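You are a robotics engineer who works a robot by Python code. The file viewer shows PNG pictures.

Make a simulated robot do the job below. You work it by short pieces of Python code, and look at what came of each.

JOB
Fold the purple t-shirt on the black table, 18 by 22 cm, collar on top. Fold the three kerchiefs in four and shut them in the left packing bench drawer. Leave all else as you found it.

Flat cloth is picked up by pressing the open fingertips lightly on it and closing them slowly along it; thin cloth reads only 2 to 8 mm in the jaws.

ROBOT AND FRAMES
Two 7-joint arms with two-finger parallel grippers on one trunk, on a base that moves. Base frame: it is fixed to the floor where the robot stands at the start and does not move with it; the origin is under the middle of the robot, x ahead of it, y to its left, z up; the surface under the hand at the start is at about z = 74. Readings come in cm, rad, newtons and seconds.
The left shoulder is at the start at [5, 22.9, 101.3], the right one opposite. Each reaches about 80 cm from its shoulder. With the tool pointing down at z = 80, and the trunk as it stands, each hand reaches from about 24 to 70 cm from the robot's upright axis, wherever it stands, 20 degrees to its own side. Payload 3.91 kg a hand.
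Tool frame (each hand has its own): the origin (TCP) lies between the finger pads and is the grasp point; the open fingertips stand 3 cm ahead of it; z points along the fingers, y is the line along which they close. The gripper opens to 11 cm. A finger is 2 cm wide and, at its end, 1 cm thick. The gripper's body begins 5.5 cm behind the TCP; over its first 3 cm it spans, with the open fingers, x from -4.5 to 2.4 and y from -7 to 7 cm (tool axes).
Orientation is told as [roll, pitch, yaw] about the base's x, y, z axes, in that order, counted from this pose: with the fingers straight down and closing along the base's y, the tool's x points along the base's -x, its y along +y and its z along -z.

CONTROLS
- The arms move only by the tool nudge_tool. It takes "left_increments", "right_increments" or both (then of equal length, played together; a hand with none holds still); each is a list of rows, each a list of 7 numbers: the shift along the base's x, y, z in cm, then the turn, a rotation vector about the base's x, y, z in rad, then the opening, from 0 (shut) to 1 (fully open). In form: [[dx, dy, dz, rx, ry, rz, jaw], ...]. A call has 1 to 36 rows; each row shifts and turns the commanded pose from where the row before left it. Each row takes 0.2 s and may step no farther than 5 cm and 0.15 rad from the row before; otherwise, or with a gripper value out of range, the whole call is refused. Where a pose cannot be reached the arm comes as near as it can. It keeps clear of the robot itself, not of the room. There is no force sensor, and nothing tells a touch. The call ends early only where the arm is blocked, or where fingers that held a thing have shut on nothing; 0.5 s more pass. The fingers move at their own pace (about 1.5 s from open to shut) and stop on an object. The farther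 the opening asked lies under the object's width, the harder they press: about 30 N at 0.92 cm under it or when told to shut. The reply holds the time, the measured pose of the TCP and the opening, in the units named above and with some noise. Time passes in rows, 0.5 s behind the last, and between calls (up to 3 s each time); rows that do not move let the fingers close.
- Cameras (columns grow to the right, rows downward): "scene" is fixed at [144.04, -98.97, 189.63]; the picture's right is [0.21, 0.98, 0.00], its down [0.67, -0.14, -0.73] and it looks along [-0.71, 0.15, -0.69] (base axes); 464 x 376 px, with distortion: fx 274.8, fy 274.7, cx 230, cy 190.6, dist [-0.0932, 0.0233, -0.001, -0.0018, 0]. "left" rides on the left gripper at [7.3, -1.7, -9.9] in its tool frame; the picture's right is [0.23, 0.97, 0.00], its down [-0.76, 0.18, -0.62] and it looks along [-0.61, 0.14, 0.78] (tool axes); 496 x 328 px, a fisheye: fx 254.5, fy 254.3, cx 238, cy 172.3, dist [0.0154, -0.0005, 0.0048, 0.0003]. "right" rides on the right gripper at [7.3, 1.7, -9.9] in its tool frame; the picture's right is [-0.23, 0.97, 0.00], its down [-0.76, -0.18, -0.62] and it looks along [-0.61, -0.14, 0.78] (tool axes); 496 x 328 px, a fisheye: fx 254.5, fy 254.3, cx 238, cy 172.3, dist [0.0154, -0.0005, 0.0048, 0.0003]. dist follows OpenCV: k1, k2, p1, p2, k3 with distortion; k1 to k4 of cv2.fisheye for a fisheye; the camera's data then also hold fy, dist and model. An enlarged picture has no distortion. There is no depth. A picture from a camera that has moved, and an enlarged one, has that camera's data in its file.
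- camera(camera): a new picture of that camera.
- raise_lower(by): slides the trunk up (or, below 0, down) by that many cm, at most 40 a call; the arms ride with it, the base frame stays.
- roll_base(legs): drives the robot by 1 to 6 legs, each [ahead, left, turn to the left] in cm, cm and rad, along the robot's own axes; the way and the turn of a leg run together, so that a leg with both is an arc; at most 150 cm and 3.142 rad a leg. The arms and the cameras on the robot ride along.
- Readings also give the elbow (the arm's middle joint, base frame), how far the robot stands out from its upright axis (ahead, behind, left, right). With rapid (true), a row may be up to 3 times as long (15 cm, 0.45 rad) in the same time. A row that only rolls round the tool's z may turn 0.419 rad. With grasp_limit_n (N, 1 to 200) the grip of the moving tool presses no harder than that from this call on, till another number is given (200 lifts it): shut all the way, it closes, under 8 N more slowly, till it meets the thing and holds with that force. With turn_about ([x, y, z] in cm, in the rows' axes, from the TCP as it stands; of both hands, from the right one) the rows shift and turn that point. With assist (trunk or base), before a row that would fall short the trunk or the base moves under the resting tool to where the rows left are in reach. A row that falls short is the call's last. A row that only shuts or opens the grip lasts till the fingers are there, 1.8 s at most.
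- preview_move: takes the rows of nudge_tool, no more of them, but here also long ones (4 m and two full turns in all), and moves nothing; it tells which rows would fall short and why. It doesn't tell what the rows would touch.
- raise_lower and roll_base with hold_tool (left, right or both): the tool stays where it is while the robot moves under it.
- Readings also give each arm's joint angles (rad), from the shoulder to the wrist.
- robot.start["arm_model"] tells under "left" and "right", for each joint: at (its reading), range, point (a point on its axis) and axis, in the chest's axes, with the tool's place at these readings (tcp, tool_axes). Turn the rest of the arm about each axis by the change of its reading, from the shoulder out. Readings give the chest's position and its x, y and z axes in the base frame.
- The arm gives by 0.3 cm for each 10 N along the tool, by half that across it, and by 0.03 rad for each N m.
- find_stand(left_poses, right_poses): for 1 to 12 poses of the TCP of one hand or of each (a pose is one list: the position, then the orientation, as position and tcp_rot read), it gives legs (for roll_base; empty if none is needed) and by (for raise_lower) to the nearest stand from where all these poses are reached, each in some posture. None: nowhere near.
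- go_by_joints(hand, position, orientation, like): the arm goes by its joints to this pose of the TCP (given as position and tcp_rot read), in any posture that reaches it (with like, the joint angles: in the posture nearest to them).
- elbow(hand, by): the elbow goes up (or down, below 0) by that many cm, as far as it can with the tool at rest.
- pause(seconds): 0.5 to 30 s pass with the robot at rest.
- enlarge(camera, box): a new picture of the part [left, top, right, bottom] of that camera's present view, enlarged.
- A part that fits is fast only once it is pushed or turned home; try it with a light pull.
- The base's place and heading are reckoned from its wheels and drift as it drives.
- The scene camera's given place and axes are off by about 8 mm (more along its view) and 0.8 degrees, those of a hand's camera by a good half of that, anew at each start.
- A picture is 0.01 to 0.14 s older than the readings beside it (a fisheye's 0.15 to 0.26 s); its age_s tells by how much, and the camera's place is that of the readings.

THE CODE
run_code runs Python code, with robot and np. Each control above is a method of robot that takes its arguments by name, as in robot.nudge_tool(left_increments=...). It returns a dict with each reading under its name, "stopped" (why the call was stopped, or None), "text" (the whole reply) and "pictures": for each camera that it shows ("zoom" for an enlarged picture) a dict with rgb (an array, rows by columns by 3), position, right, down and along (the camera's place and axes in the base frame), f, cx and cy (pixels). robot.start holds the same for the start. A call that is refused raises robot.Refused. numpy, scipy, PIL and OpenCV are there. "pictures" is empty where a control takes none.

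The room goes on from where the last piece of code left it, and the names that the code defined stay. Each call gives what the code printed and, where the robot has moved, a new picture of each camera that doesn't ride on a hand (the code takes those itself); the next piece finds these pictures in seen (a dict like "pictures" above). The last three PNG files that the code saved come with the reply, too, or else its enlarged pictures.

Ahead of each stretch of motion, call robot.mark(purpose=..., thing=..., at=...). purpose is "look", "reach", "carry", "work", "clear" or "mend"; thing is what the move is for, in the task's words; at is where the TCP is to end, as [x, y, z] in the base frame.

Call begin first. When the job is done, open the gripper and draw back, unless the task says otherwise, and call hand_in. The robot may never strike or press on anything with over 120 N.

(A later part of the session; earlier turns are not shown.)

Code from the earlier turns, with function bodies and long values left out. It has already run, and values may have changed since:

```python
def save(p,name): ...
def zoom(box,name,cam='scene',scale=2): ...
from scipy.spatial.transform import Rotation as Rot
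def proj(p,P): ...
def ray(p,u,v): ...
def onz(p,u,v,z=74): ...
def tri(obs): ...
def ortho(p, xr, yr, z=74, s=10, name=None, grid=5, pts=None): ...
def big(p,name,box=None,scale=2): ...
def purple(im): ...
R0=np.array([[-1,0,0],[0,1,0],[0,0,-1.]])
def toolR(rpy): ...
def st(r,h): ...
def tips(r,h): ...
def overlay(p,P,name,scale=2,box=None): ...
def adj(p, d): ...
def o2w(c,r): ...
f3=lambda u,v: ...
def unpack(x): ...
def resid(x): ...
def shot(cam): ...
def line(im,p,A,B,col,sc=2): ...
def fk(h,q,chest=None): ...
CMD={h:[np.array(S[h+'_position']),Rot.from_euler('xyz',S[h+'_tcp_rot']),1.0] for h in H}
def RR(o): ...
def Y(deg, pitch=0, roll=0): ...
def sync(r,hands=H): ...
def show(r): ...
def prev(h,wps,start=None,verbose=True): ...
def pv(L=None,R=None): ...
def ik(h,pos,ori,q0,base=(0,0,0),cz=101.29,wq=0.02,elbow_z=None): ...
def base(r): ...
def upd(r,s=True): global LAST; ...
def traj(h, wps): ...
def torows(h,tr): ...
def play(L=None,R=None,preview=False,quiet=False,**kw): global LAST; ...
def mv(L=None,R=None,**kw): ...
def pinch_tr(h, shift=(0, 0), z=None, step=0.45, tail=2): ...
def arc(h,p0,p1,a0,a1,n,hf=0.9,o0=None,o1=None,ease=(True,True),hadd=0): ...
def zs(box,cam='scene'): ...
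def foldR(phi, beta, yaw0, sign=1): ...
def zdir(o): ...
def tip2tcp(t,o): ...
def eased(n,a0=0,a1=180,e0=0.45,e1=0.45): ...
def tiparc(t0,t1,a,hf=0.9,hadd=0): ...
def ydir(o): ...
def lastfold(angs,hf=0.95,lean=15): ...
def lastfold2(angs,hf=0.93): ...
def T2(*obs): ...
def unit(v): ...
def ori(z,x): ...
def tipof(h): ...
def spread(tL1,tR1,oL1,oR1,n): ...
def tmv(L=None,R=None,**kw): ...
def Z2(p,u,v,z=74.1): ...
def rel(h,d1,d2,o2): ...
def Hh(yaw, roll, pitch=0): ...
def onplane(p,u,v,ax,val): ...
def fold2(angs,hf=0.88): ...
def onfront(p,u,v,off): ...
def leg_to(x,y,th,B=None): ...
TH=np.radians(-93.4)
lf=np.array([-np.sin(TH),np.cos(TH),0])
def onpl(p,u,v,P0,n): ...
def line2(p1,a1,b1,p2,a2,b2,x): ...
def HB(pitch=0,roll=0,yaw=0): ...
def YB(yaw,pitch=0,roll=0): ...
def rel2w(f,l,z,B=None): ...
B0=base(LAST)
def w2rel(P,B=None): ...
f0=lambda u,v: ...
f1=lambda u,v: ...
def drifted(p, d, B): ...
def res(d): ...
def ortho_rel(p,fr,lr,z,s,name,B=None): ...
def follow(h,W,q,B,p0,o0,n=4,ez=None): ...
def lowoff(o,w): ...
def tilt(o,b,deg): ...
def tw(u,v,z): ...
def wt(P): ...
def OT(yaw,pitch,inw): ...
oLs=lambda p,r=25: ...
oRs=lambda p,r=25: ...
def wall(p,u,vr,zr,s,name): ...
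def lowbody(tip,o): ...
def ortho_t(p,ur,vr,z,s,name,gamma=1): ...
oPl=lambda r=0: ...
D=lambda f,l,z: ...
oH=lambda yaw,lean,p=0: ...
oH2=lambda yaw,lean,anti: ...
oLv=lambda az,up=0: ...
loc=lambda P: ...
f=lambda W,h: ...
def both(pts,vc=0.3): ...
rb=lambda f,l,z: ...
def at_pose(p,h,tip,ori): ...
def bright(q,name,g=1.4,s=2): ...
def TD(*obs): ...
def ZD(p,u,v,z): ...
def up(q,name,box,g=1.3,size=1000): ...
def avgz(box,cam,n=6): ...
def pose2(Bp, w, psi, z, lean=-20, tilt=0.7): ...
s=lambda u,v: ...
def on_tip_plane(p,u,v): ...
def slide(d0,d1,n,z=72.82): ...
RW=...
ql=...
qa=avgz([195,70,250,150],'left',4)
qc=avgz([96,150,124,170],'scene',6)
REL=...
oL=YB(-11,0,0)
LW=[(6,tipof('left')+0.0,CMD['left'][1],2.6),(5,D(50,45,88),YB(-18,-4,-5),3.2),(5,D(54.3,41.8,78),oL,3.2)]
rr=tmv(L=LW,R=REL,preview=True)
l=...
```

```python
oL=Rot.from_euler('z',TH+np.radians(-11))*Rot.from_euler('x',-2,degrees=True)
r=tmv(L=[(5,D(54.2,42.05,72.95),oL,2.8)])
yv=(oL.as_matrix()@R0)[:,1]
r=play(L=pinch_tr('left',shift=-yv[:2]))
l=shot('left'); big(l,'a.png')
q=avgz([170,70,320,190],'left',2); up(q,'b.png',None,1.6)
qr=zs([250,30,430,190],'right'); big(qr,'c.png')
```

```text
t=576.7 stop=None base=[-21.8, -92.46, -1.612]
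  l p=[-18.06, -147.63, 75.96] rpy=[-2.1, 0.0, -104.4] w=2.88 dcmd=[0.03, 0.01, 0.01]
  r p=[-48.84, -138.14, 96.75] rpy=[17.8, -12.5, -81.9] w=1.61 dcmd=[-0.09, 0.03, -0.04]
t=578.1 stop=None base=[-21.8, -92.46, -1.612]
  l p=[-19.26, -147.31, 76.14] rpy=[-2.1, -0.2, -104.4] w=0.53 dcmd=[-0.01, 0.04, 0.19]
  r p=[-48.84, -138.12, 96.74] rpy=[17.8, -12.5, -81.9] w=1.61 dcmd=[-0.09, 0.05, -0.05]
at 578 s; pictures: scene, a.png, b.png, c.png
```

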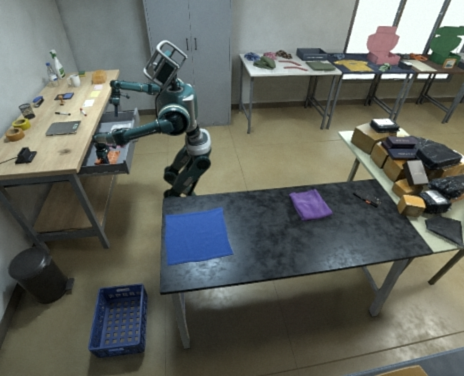

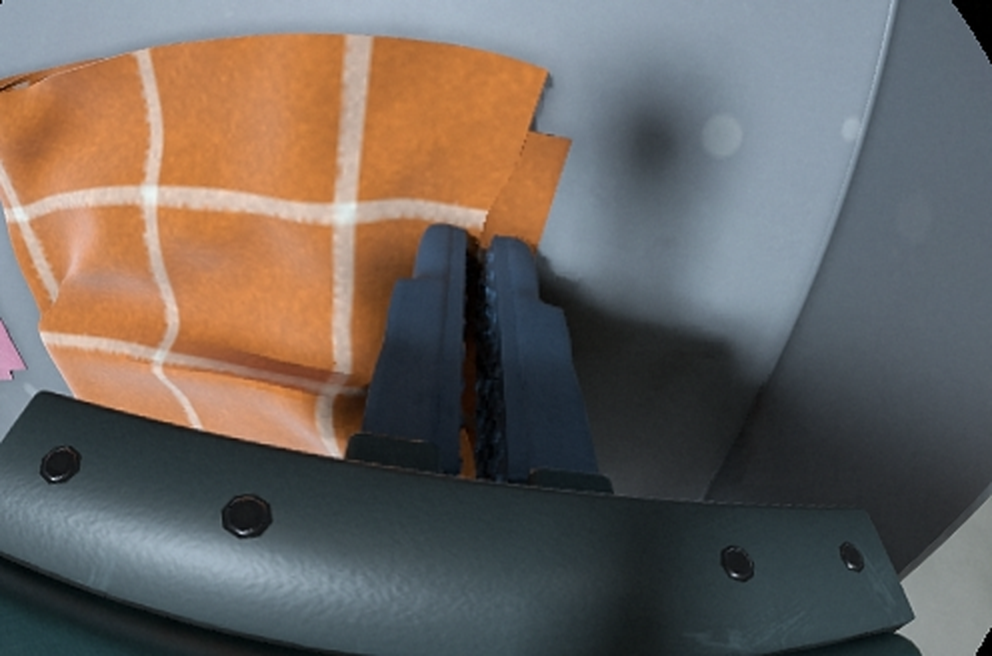

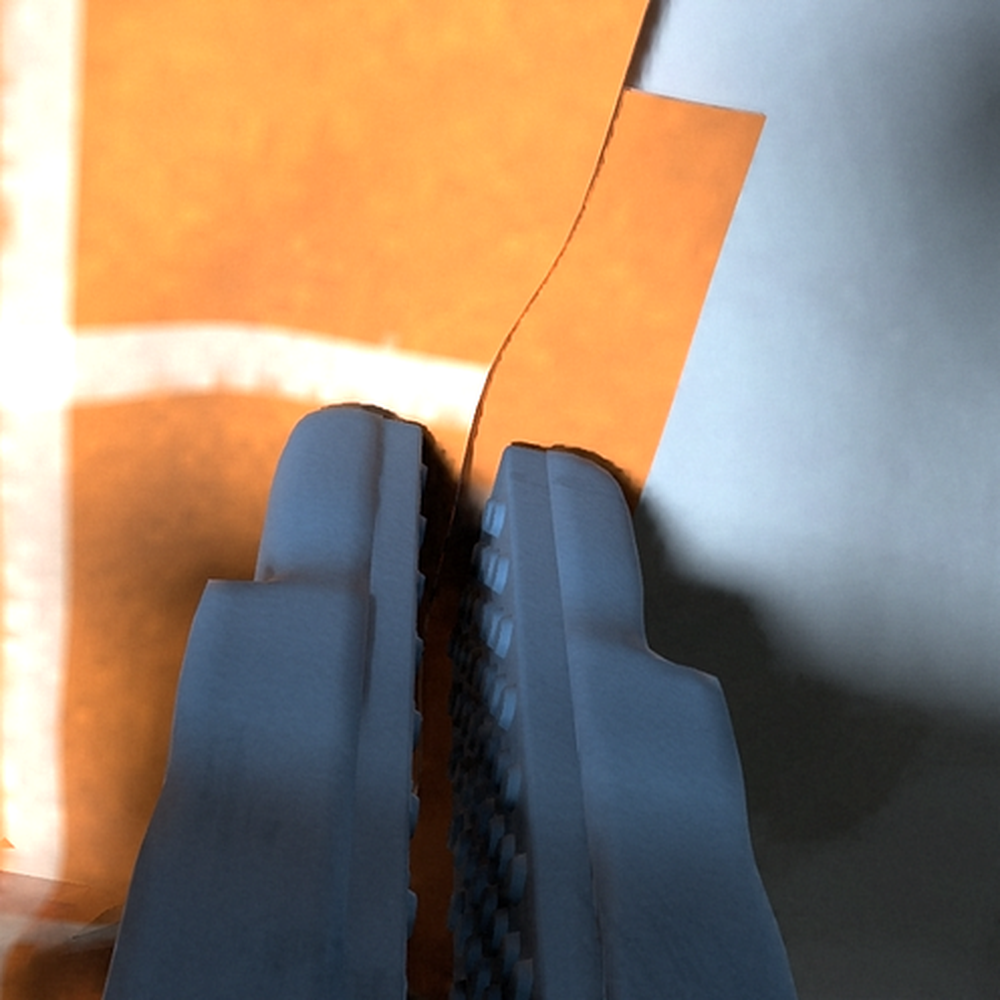

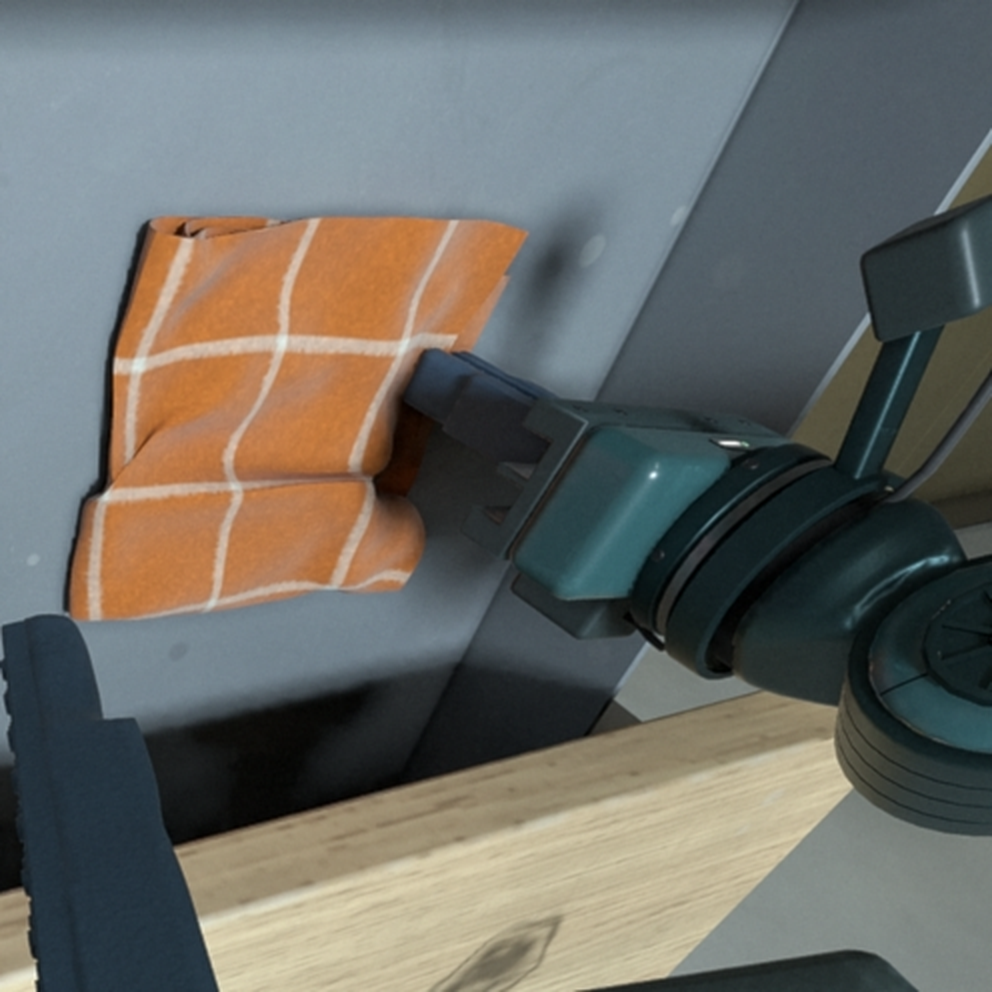

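```python
oL=Rot.from_euler('z',TH+np.radians(-11))*Rot.from_euler('x',-3,degrees=True)
c=tipof('left')
r=tmv(L=[(2,c+[0,0,1.3],oL,0.6),(4,D(53.2,42.1,74.4),oL,3.0)])
l=shot('left'); big(l,'a.png')
ortho_rel(l,(45,60),(35,48),73.1,60,'b.png',B0)
```

```text
t=579.8 stop=None base=[-21.8, -92.46, -1.612]
  l p=[-17.92, -146.62, 77.44] rpy=[-3.0, 0.1, -104.4] w=3.06 dcmd=[0.01, 0.04, 0.04]
  r p=[-48.86, -138.15, 96.71] rpy=[17.8, -12.5, -81.9] w=1.61 dcmd=[-0.11, 0.02, -0.08]
at 580 s; pictures: scene, a.png, b.png
```

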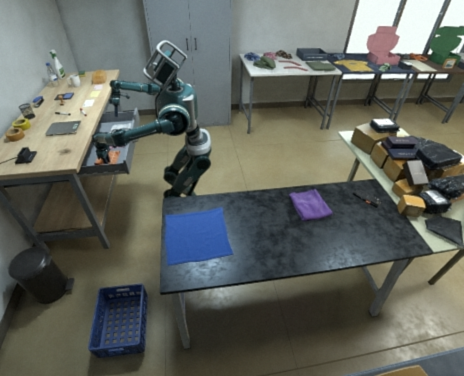

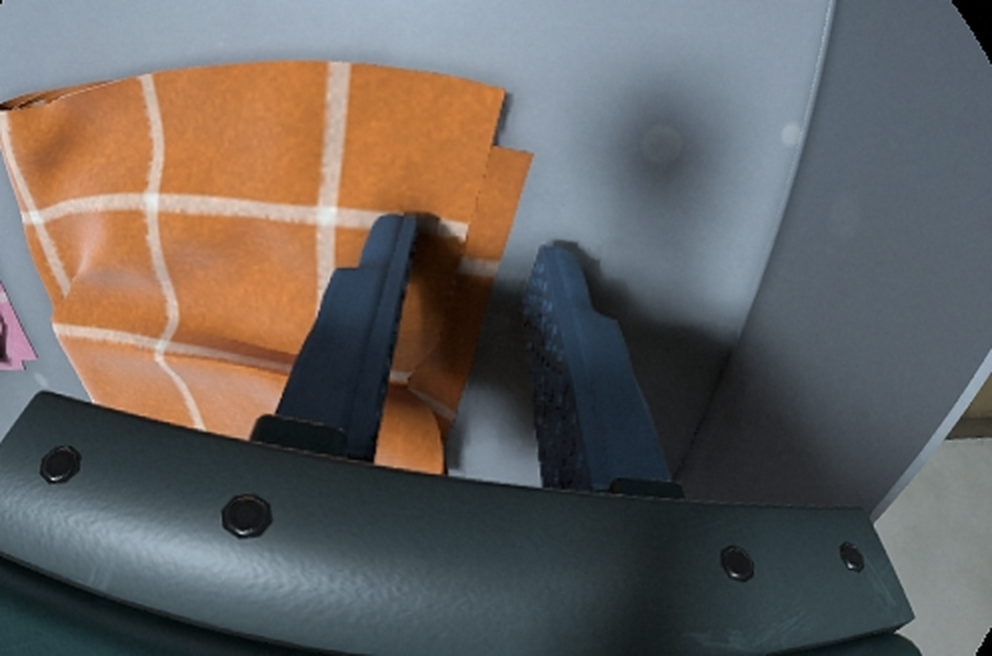

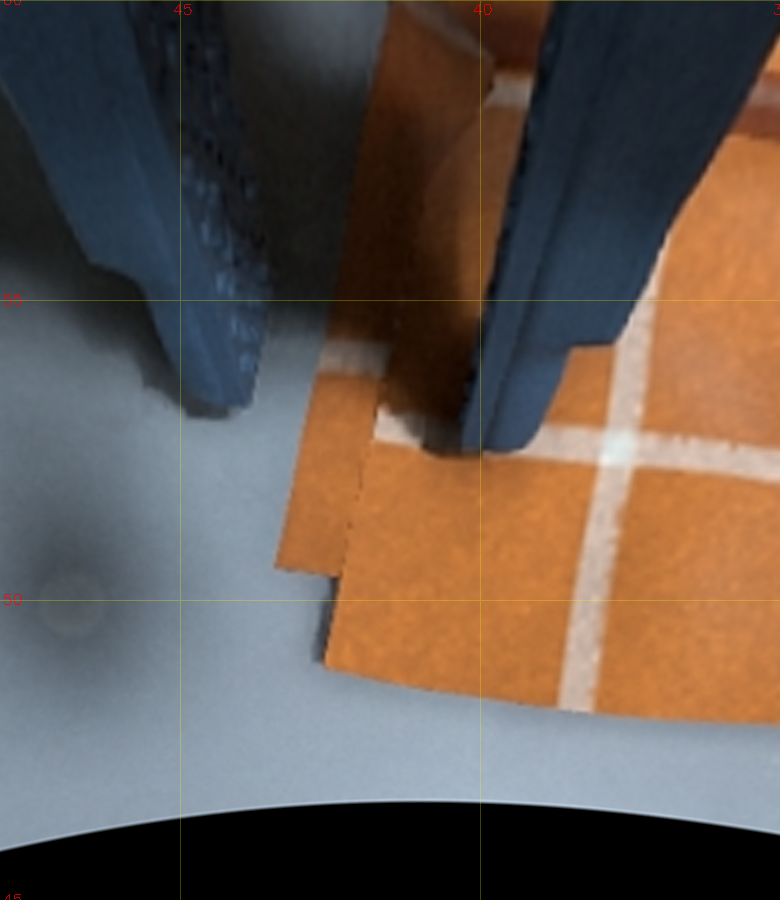

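```python
r=tmv(L=[(3,D(53.3,42.0,72.7),oL,3.0)])
yv=(oL.as_matrix()@R0)[:,1]
r=play(L=pinch_tr('left',shift=-yv[:2],step=0.4))
l=shot('left'); big(l,'a.png')
q=avgz([170,70,320,190],'left',2); up(q,'b.png',None,1.3)
qr=zs([250,30,430,190],'right'); big(qr,'c.png')
```

```text
t=580.7 stop=None base=[-21.8, -92.45, -1.612]
  l p=[-18.03, -146.67, 75.95] rpy=[-2.9, 0.2, -104.4] w=3.06 dcmd=[0.0, 0.09, 0.25]
  r p=[-48.84, -138.11, 96.76] rpy=[17.7, -12.5, -81.9] w=1.61 dcmd=[-0.09, 0.06, -0.03]
t=582.4 stop=None base=[-21.8, -92.45, -1.612]
  l p=[-19.31, -146.47, 76.27] rpy=[-3.2, 0.0, -104.5] w=0.35 dcmd=[-0.02, -0.04, 0.57]
  r p=[-48.87, -138.06, 96.78] rpy=[17.7, -12.5, -81.9] w=1.61 dcmd=[-0.12, 0.11, -0.01]
at 582 s; pictures: scene, a.png, b.png, c.png
```

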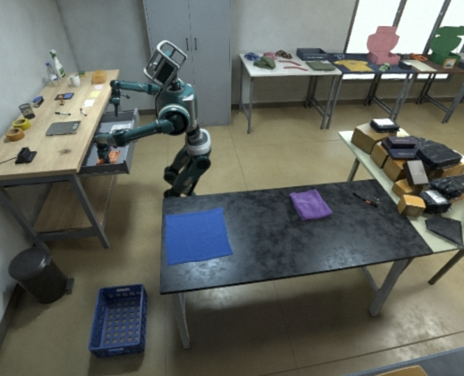

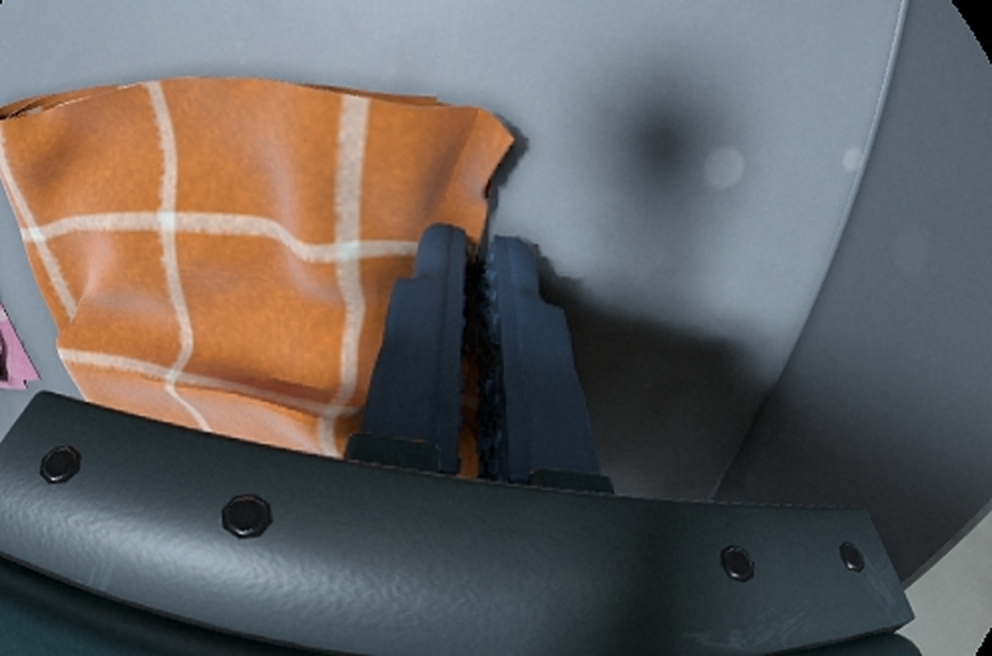

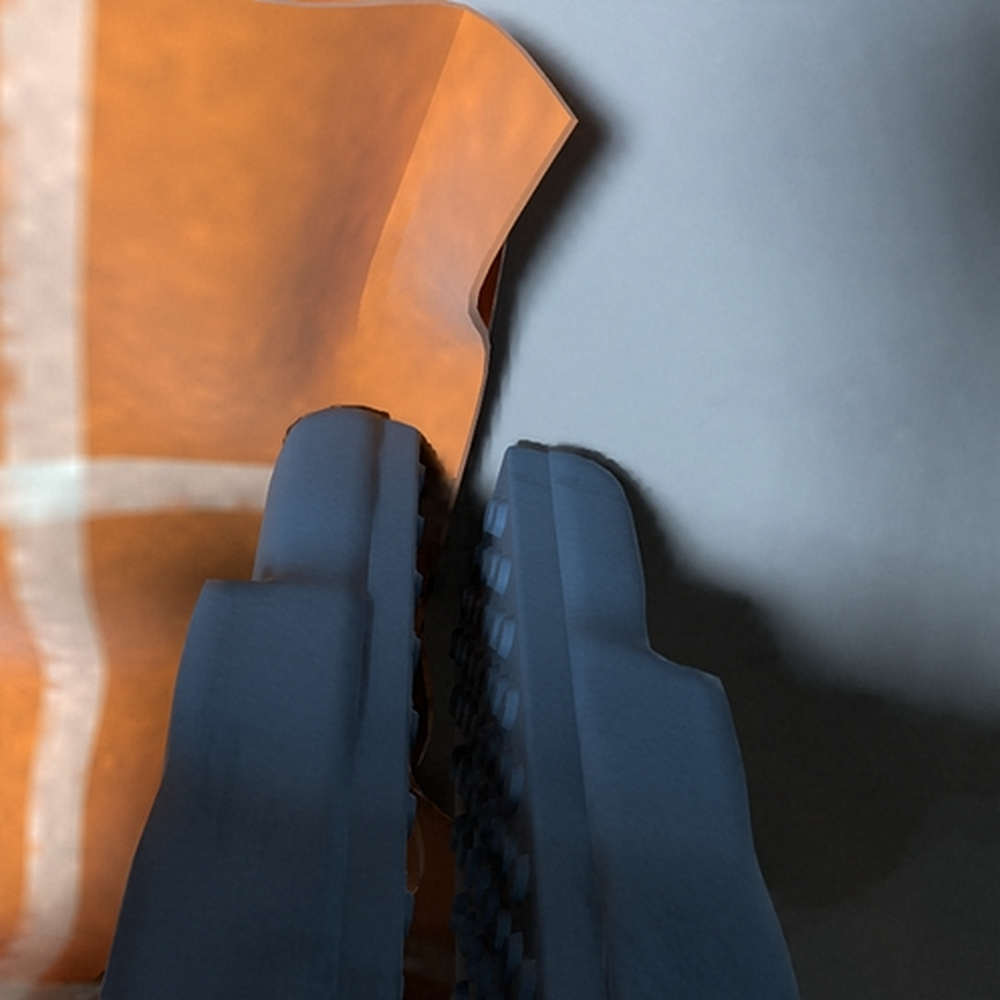

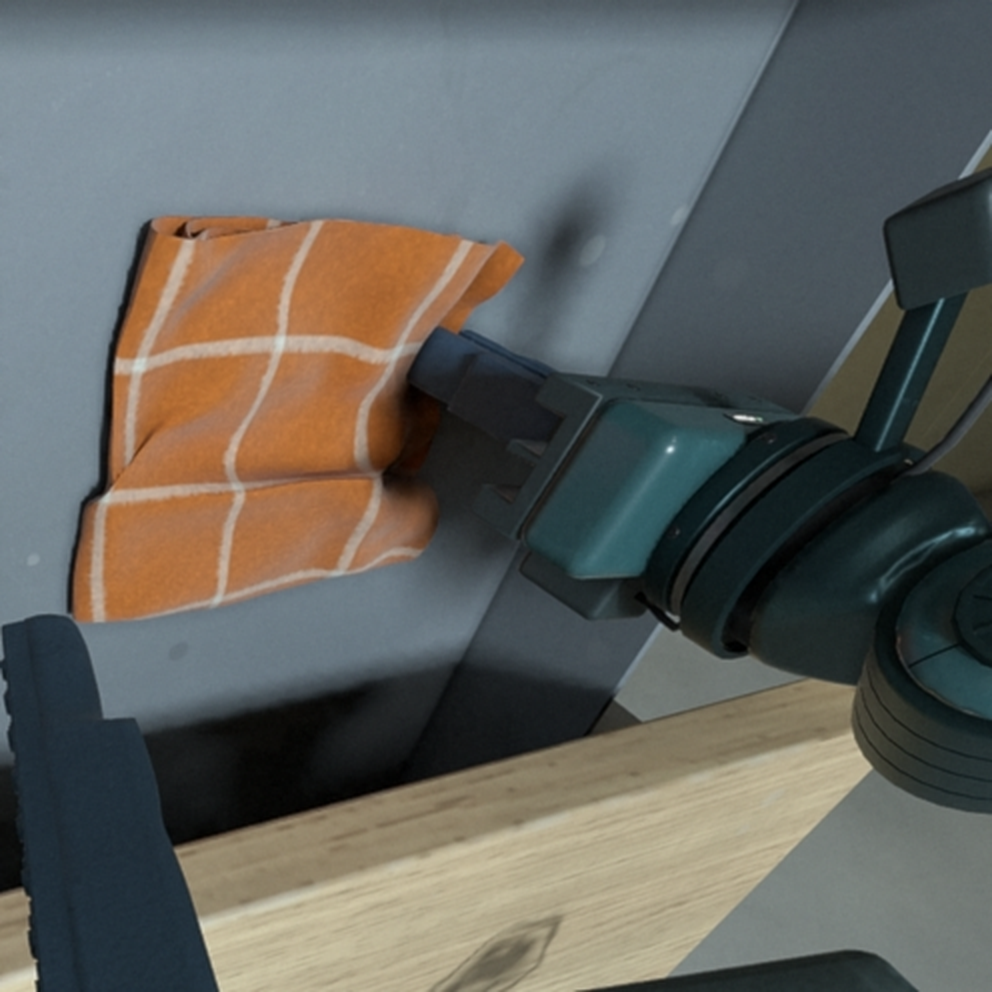

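```python
c=tipof('left')
try:
    r=tmv(L=[(4,c+[0,0,3.0]-0.7*lf,oL,0)])
except RuntimeError as e: print(e)
l=shot('left'); big(l,'a.png')
qr=zs([250,30,430,190],'right'); big(qr,'c.png')
qs=zs([94,142,126,172]); bright(qs,'b.png',1.2)
```

```text
t=583.6 stop=None base=[-21.8, -92.46, -1.612]
  l p=[-20.0, -146.39, 78.76] rpy=[-3.1, 0.3, -104.5] w=0.18 dcmd=[-0.01, 0.0, 0.06]
  r p=[-48.87, -138.16, 96.73] rpy=[17.8, -12.5, -81.9] w=1.61 dcmd=[-0.12, 0.01, -0.06]
at 584 s; pictures: scene, a.png, c.png, b.png
```

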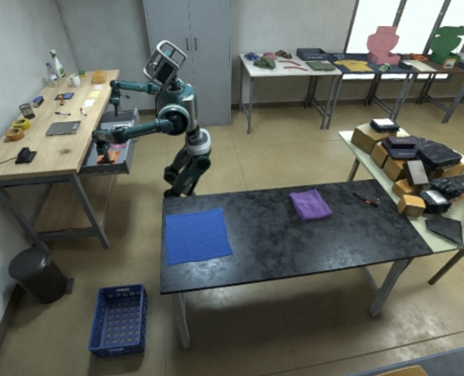

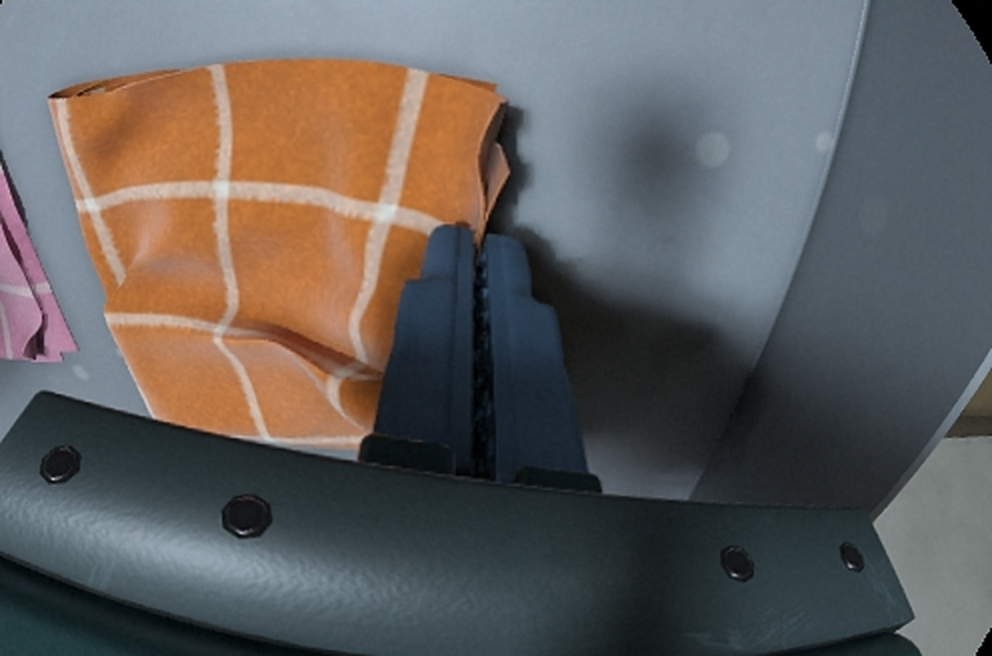

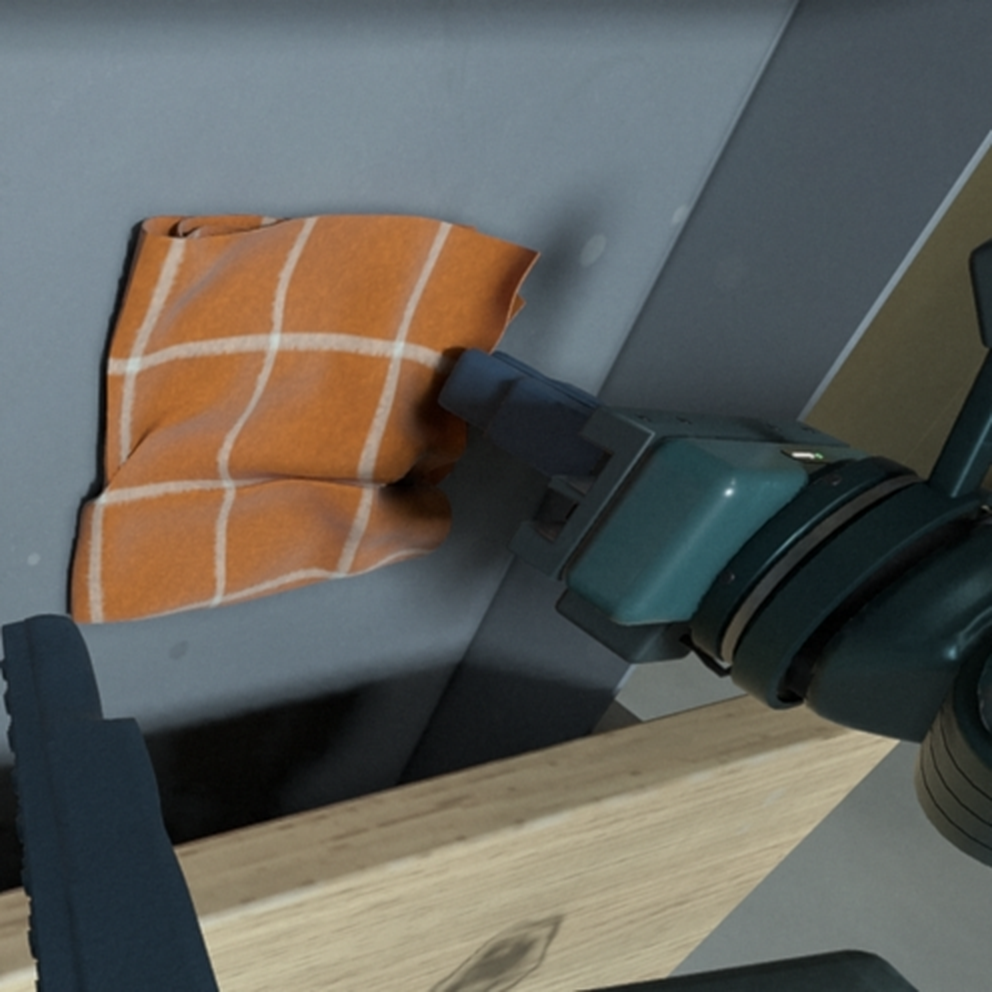

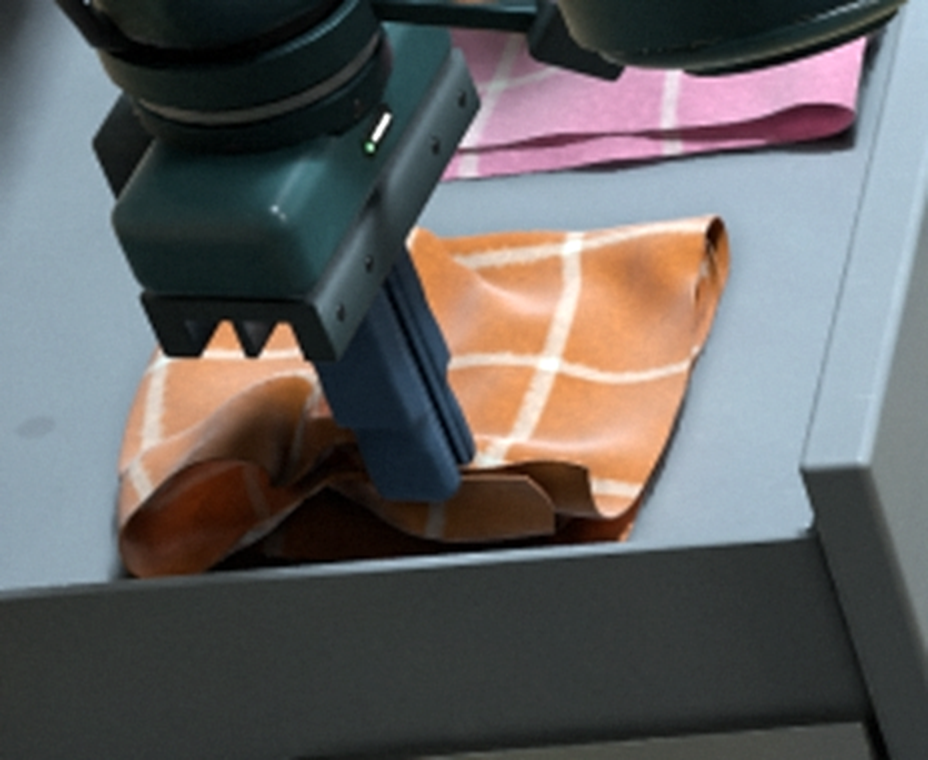

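```python
oL2=Rot.from_euler('z',TH+np.radians(-8))*Rot.from_euler('x',-15,degrees=True)
r=tmv(L=[(3,D(53.3,37.8,79.5),oL,0),(4,D(53.3,33.5,83.5),oL2,0)])
l=shot('left'); big(l,'a.png')
ortho_rel(l,(44,66),(26,48),73.1,40,'c.png',B0)
qs=zs([94,138,128,172]); bright(qs,'b.png',1.3)
```

```text
t=586.2 stop=None base=[-21.8, -92.46, -1.612]
  l p=[-25.91, -146.32, 86.42] rpy=[-15.3, 0.1, -101.5] w=0.18 dcmd=[-0.0, 0.05, 0.02]
  r p=[-48.86, -138.16, 96.72] rpy=[17.7, -12.5, -81.9] w=1.61 dcmd=[-0.11, 0.01, -0.07]
at 586 s; pictures: scene, a.png, c.png, b.png
```

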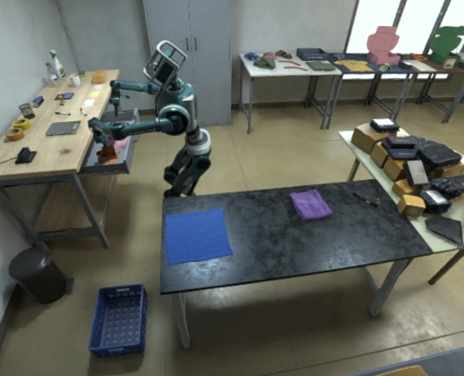

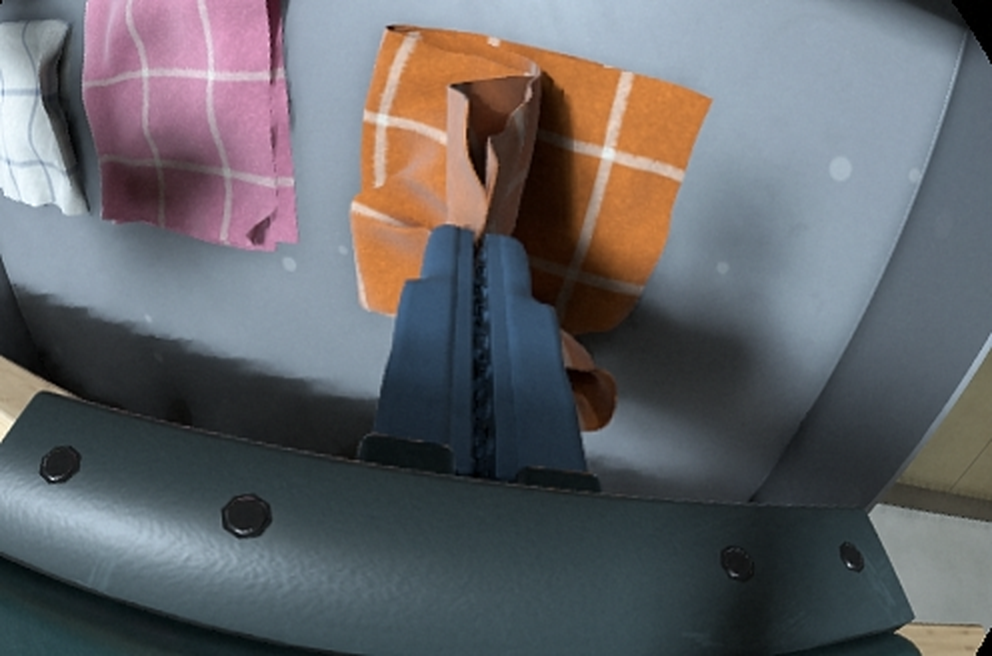

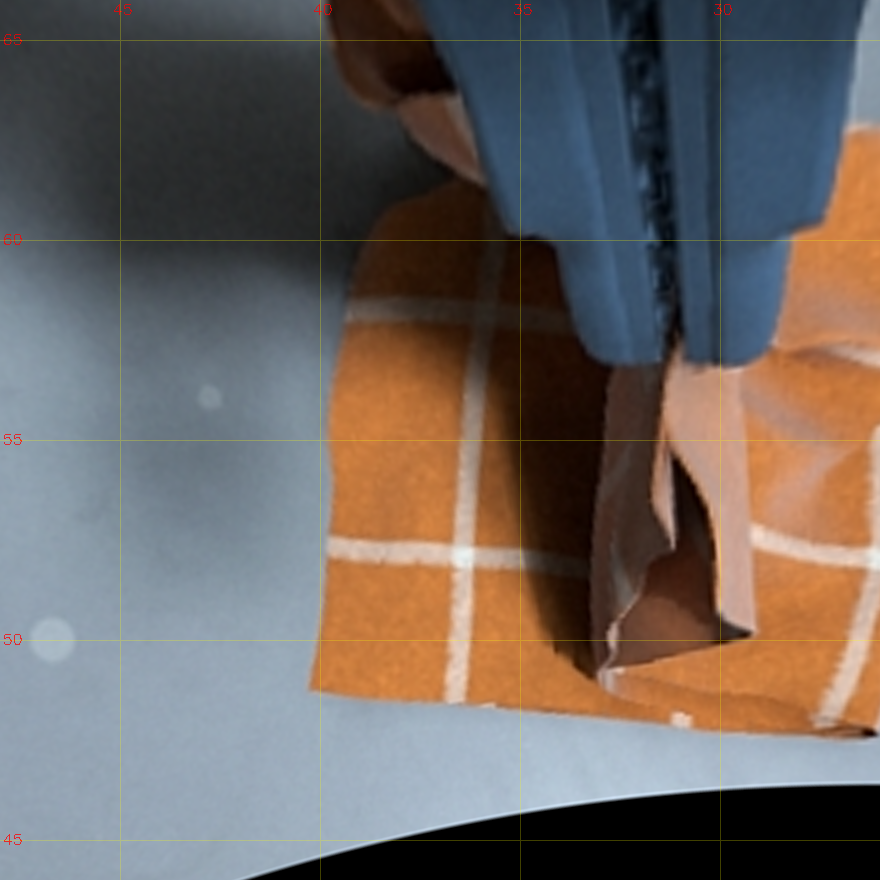

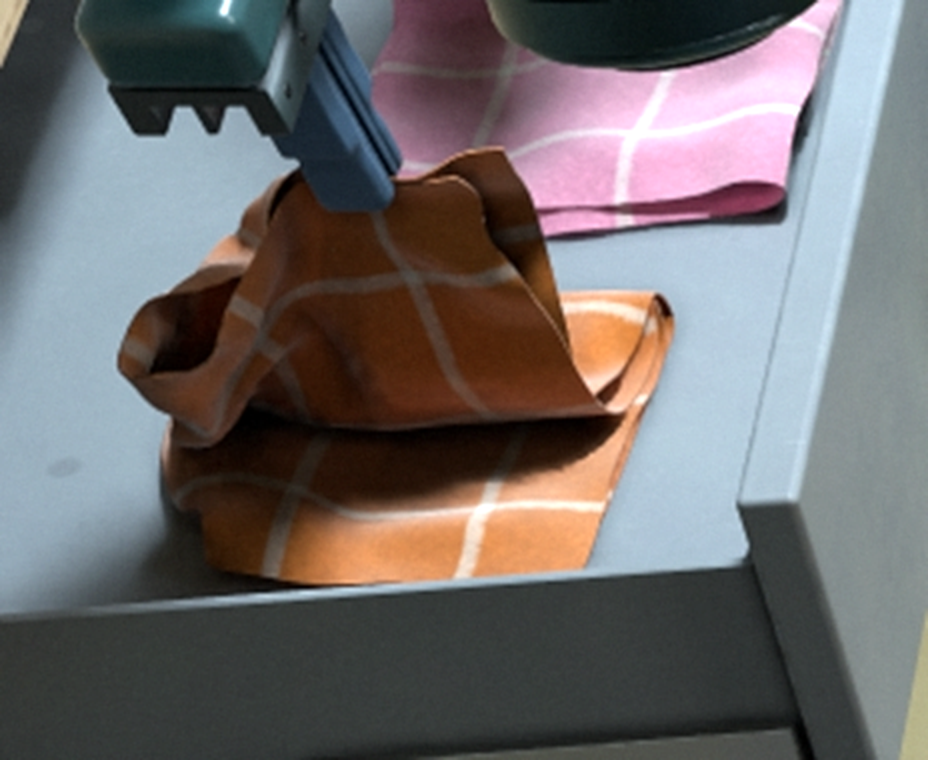

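```python
oL3=Rot.from_euler('z',TH+np.radians(-7))*Rot.from_euler('x',-10,degrees=True)
r=tmv(L=[(3,D(54.8,36.2,80.5),oL2,0),(3,D(54.6,38.9,76.6),oL3,0),(4,D(53.1,40.1,73.9),oL3,0)])
l=shot('left'); big(l,'a.png')
qr=zs([250,30,430,190],'right'); big(qr,'c.png')
qs=zs([94,142,126,172]); bright(qs,'b.png',1.2)
```

```text
t=588.8 stop=None base=[-21.8, -92.46, -1.612]
  l p=[-19.59, -146.44, 76.85] rpy=[-10.1, 0.2, -100.4] w=0.18 dcmd=[-0.03, 0.06, -0.0]
  r p=[-48.86, -138.16, 96.73] rpy=[17.8, -12.5, -81.9] w=1.61 dcmd=[-0.11, 0.01, -0.06]
at 589 s; pictures: scene, a.png, c.png, b.png
```

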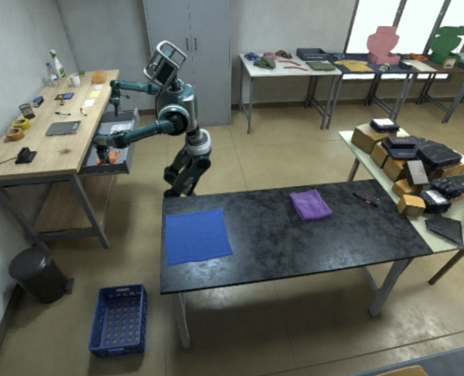

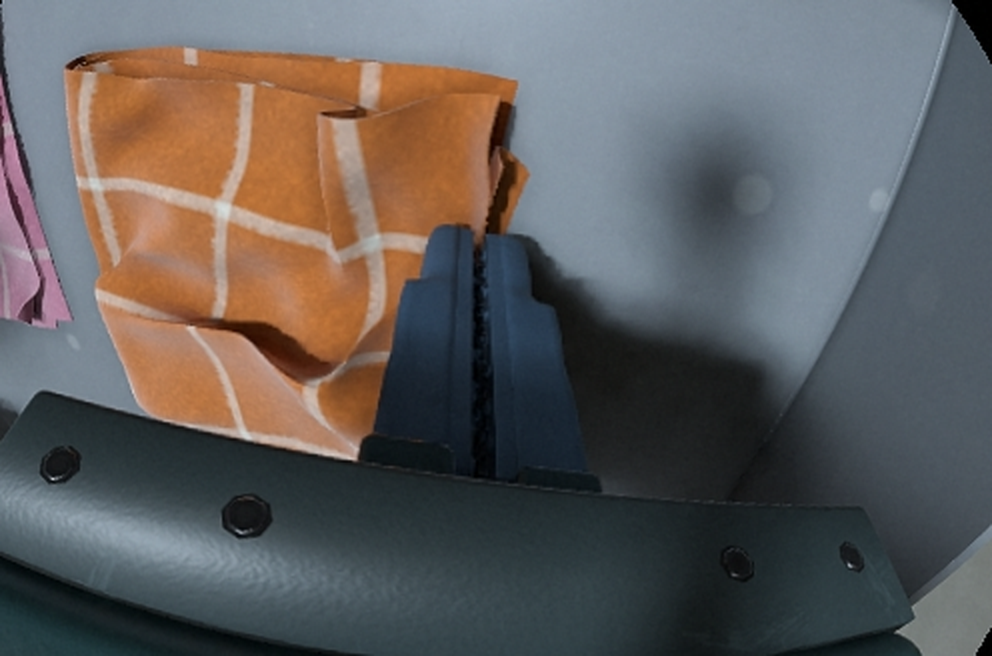

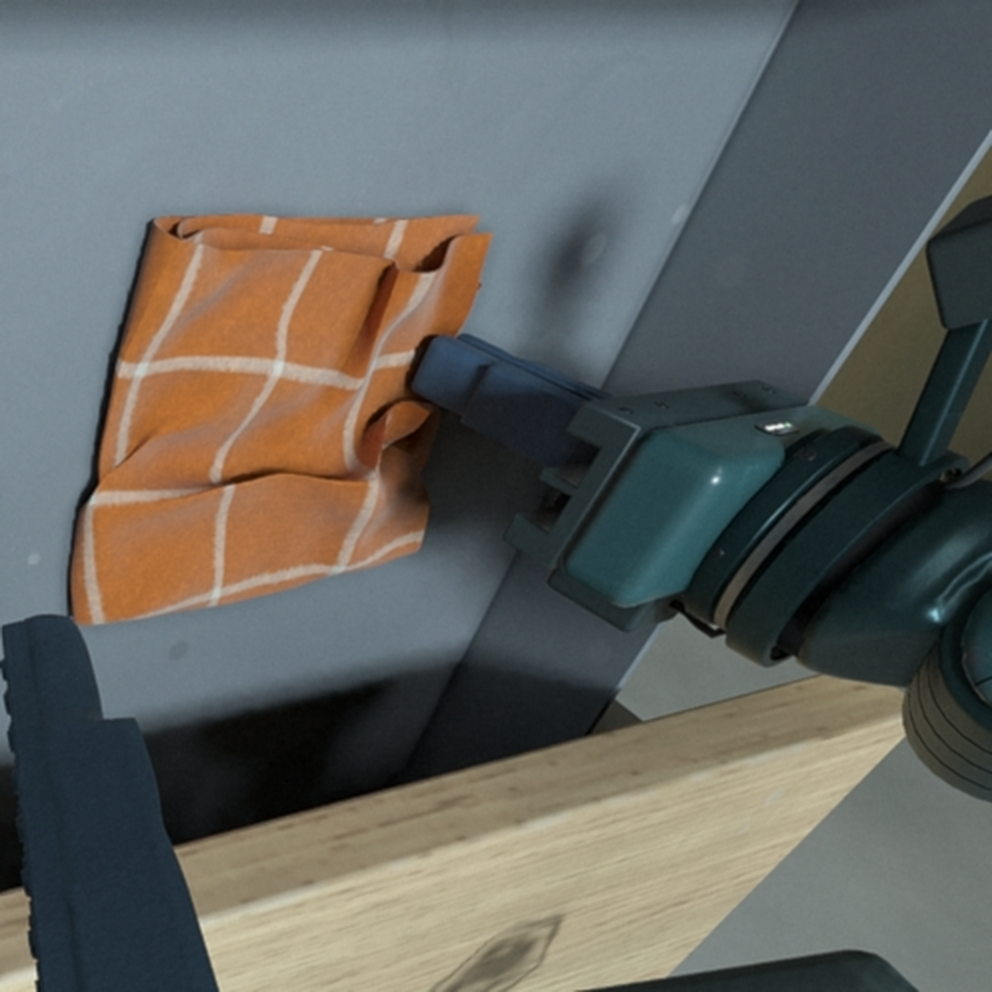

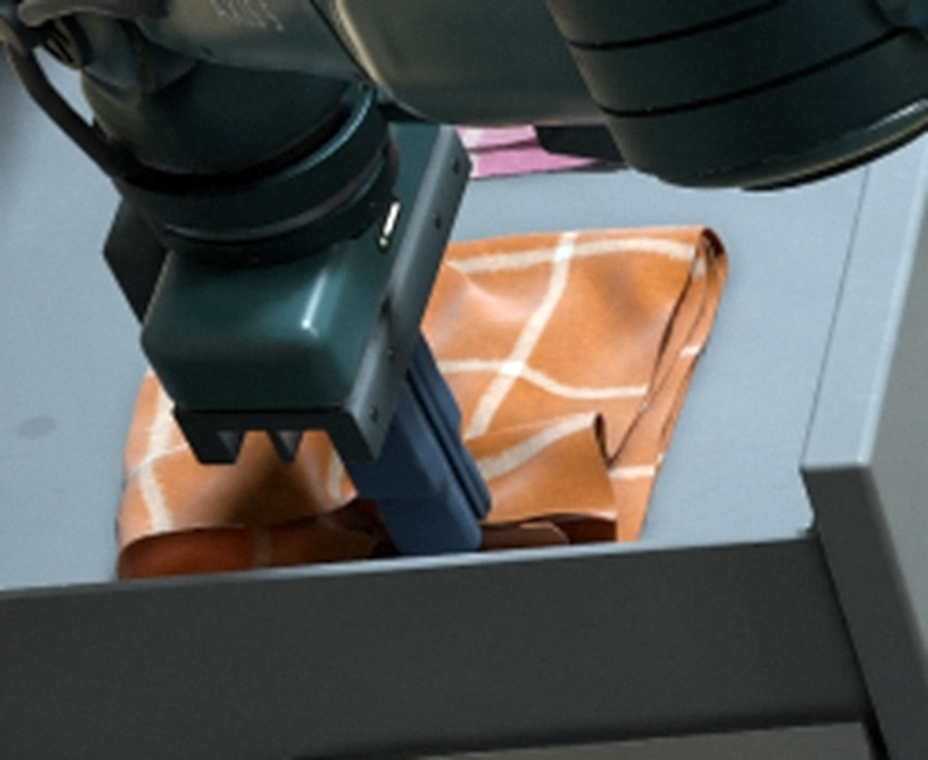

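```python
oL4=Rot.from_euler('z',TH+np.radians(-7))*Rot.from_euler('x',-6,degrees=True)
oS=YB(90,0,30)
LW=[(8,tipof('left'),oL3,0),(4,D(53.0,39.7,72.82),oL4,0)]
RW=[(7,D(50.5,22,85),YB(65,-3,28),4.2),(5,D(52.4,29.6,77.5),oS,4.2),(3,D(52.4,30.4,75.3),oS,4.2)]
rr=tmv(L=LW,R=RW,preview=True)
if 'short' not in rr['text']:
    r=tmv(L=LW,R=RW)
    l=shot('left'); big(l,'a.png')
    r_=shot('right'); big(r_,'b.png')
    ortho_rel(l,(44,64),(22,46),73.5,40,'c.png',B0)
```

```text
preview: every row is in reach
left 15 rows; max step 0.41 cm 0.017 rad
right 15 rows; max step 2.55 cm 0.125 rad
t=592.1 stop=None base=[-21.8, -92.46, -1.612]
  l p=[-20.21, -146.33, 76.16] rpy=[-6.1, 0.1, -100.2] w=0.18 dcmd=[-0.06, 0.01, 0.36]
  r p=[-31.34, -144.94, 77.78] rpy=[-0.1, -30.2, -3.2] w=4.21 dcmd=[-0.13, 0.1, -0.12]
at 592 s; pictures: scene, a.png, b.png, c.png
```

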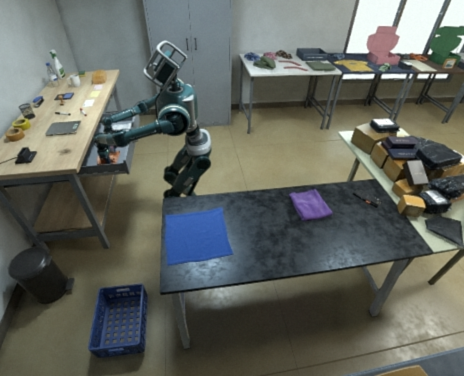

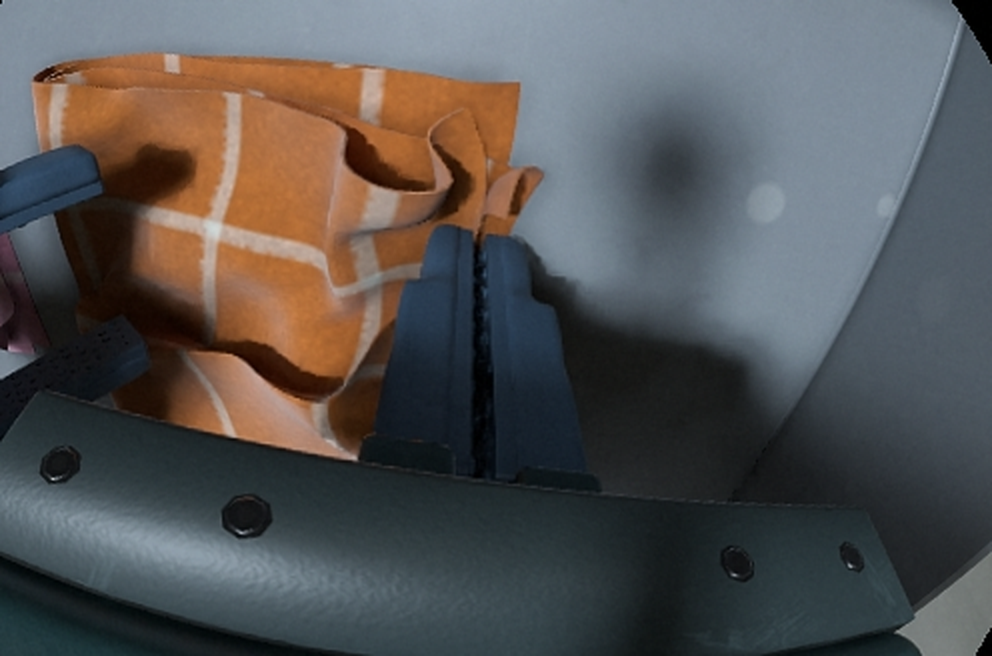

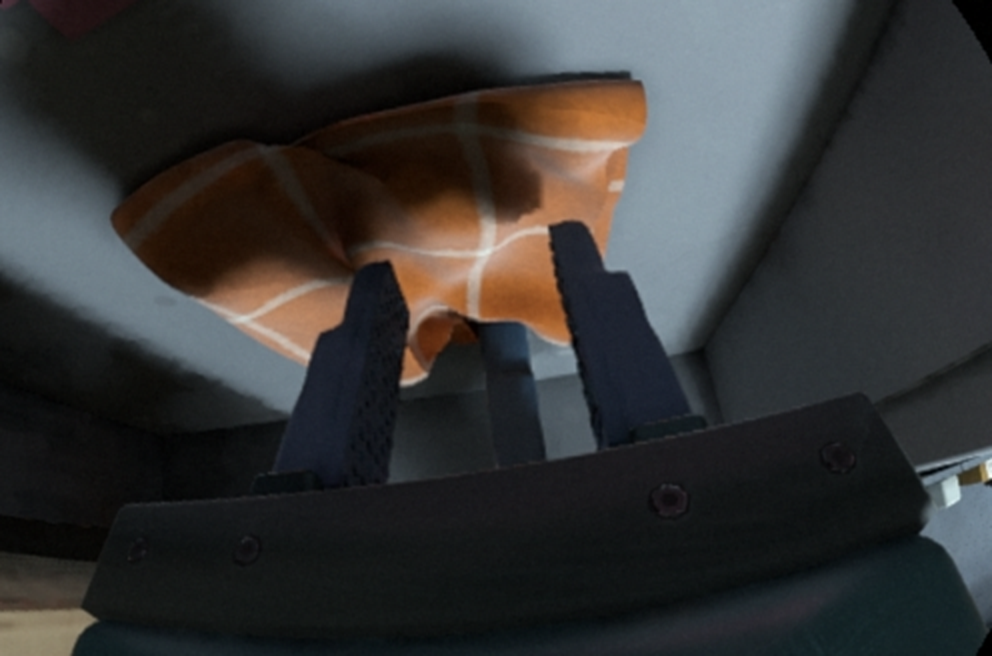

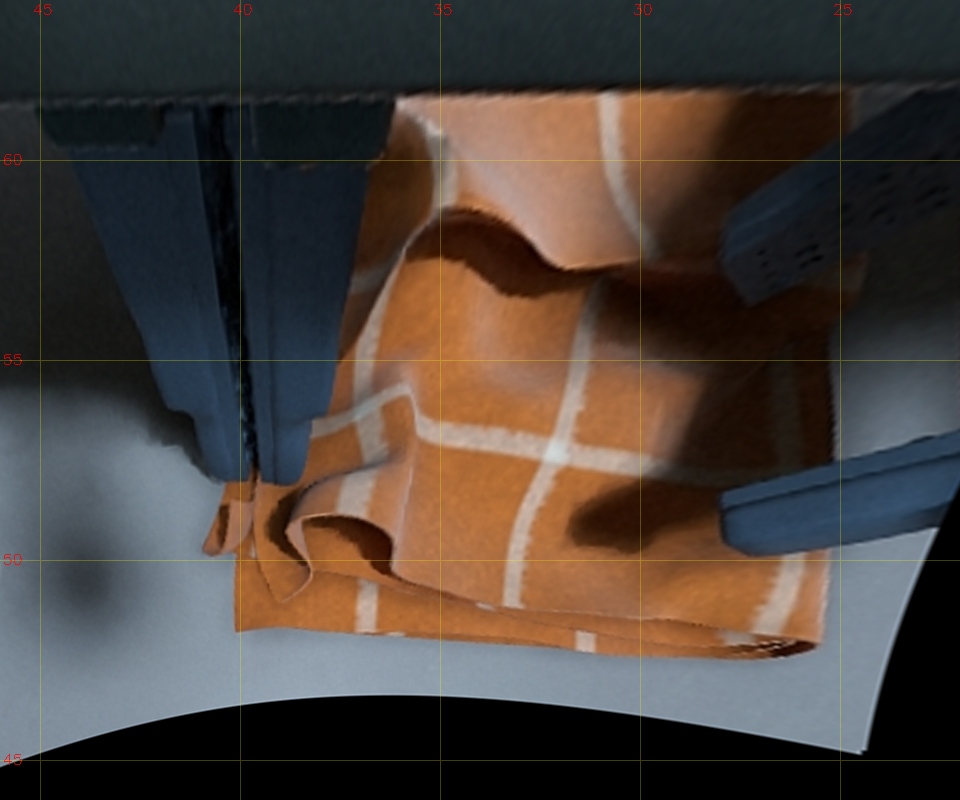

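```python
r=tmv(R=[(3,D(52.4,30.7,73.6),oS,4.2),(1,D(52.4,30.7,73.55),oS,4.2),(6,D(51.7,28.1,73.55),oS,4.2)])
l=shot('left'); big(l,'a.png')
r_=shot('right'); bright(r_,'b.png',1.5)
ortho_rel(l,(44,64),(22,46),73.5,40,'c.png',B0)
```

```text
t=594.4 stop=None base=[-21.8, -92.46, -1.612]
  l p=[-20.22, -146.32, 76.15] rpy=[-6.1, 0.1, -100.3] w=0.18 dcmd=[-0.07, 0.02, 0.35]
  r p=[-33.59, -144.18, 76.13] rpy=[-0.1, -30.2, -3.3] w=4.21 dcmd=[-0.13, 0.03, -0.02]
at 595 s; pictures: scene, a.png, b.png, c.png
```

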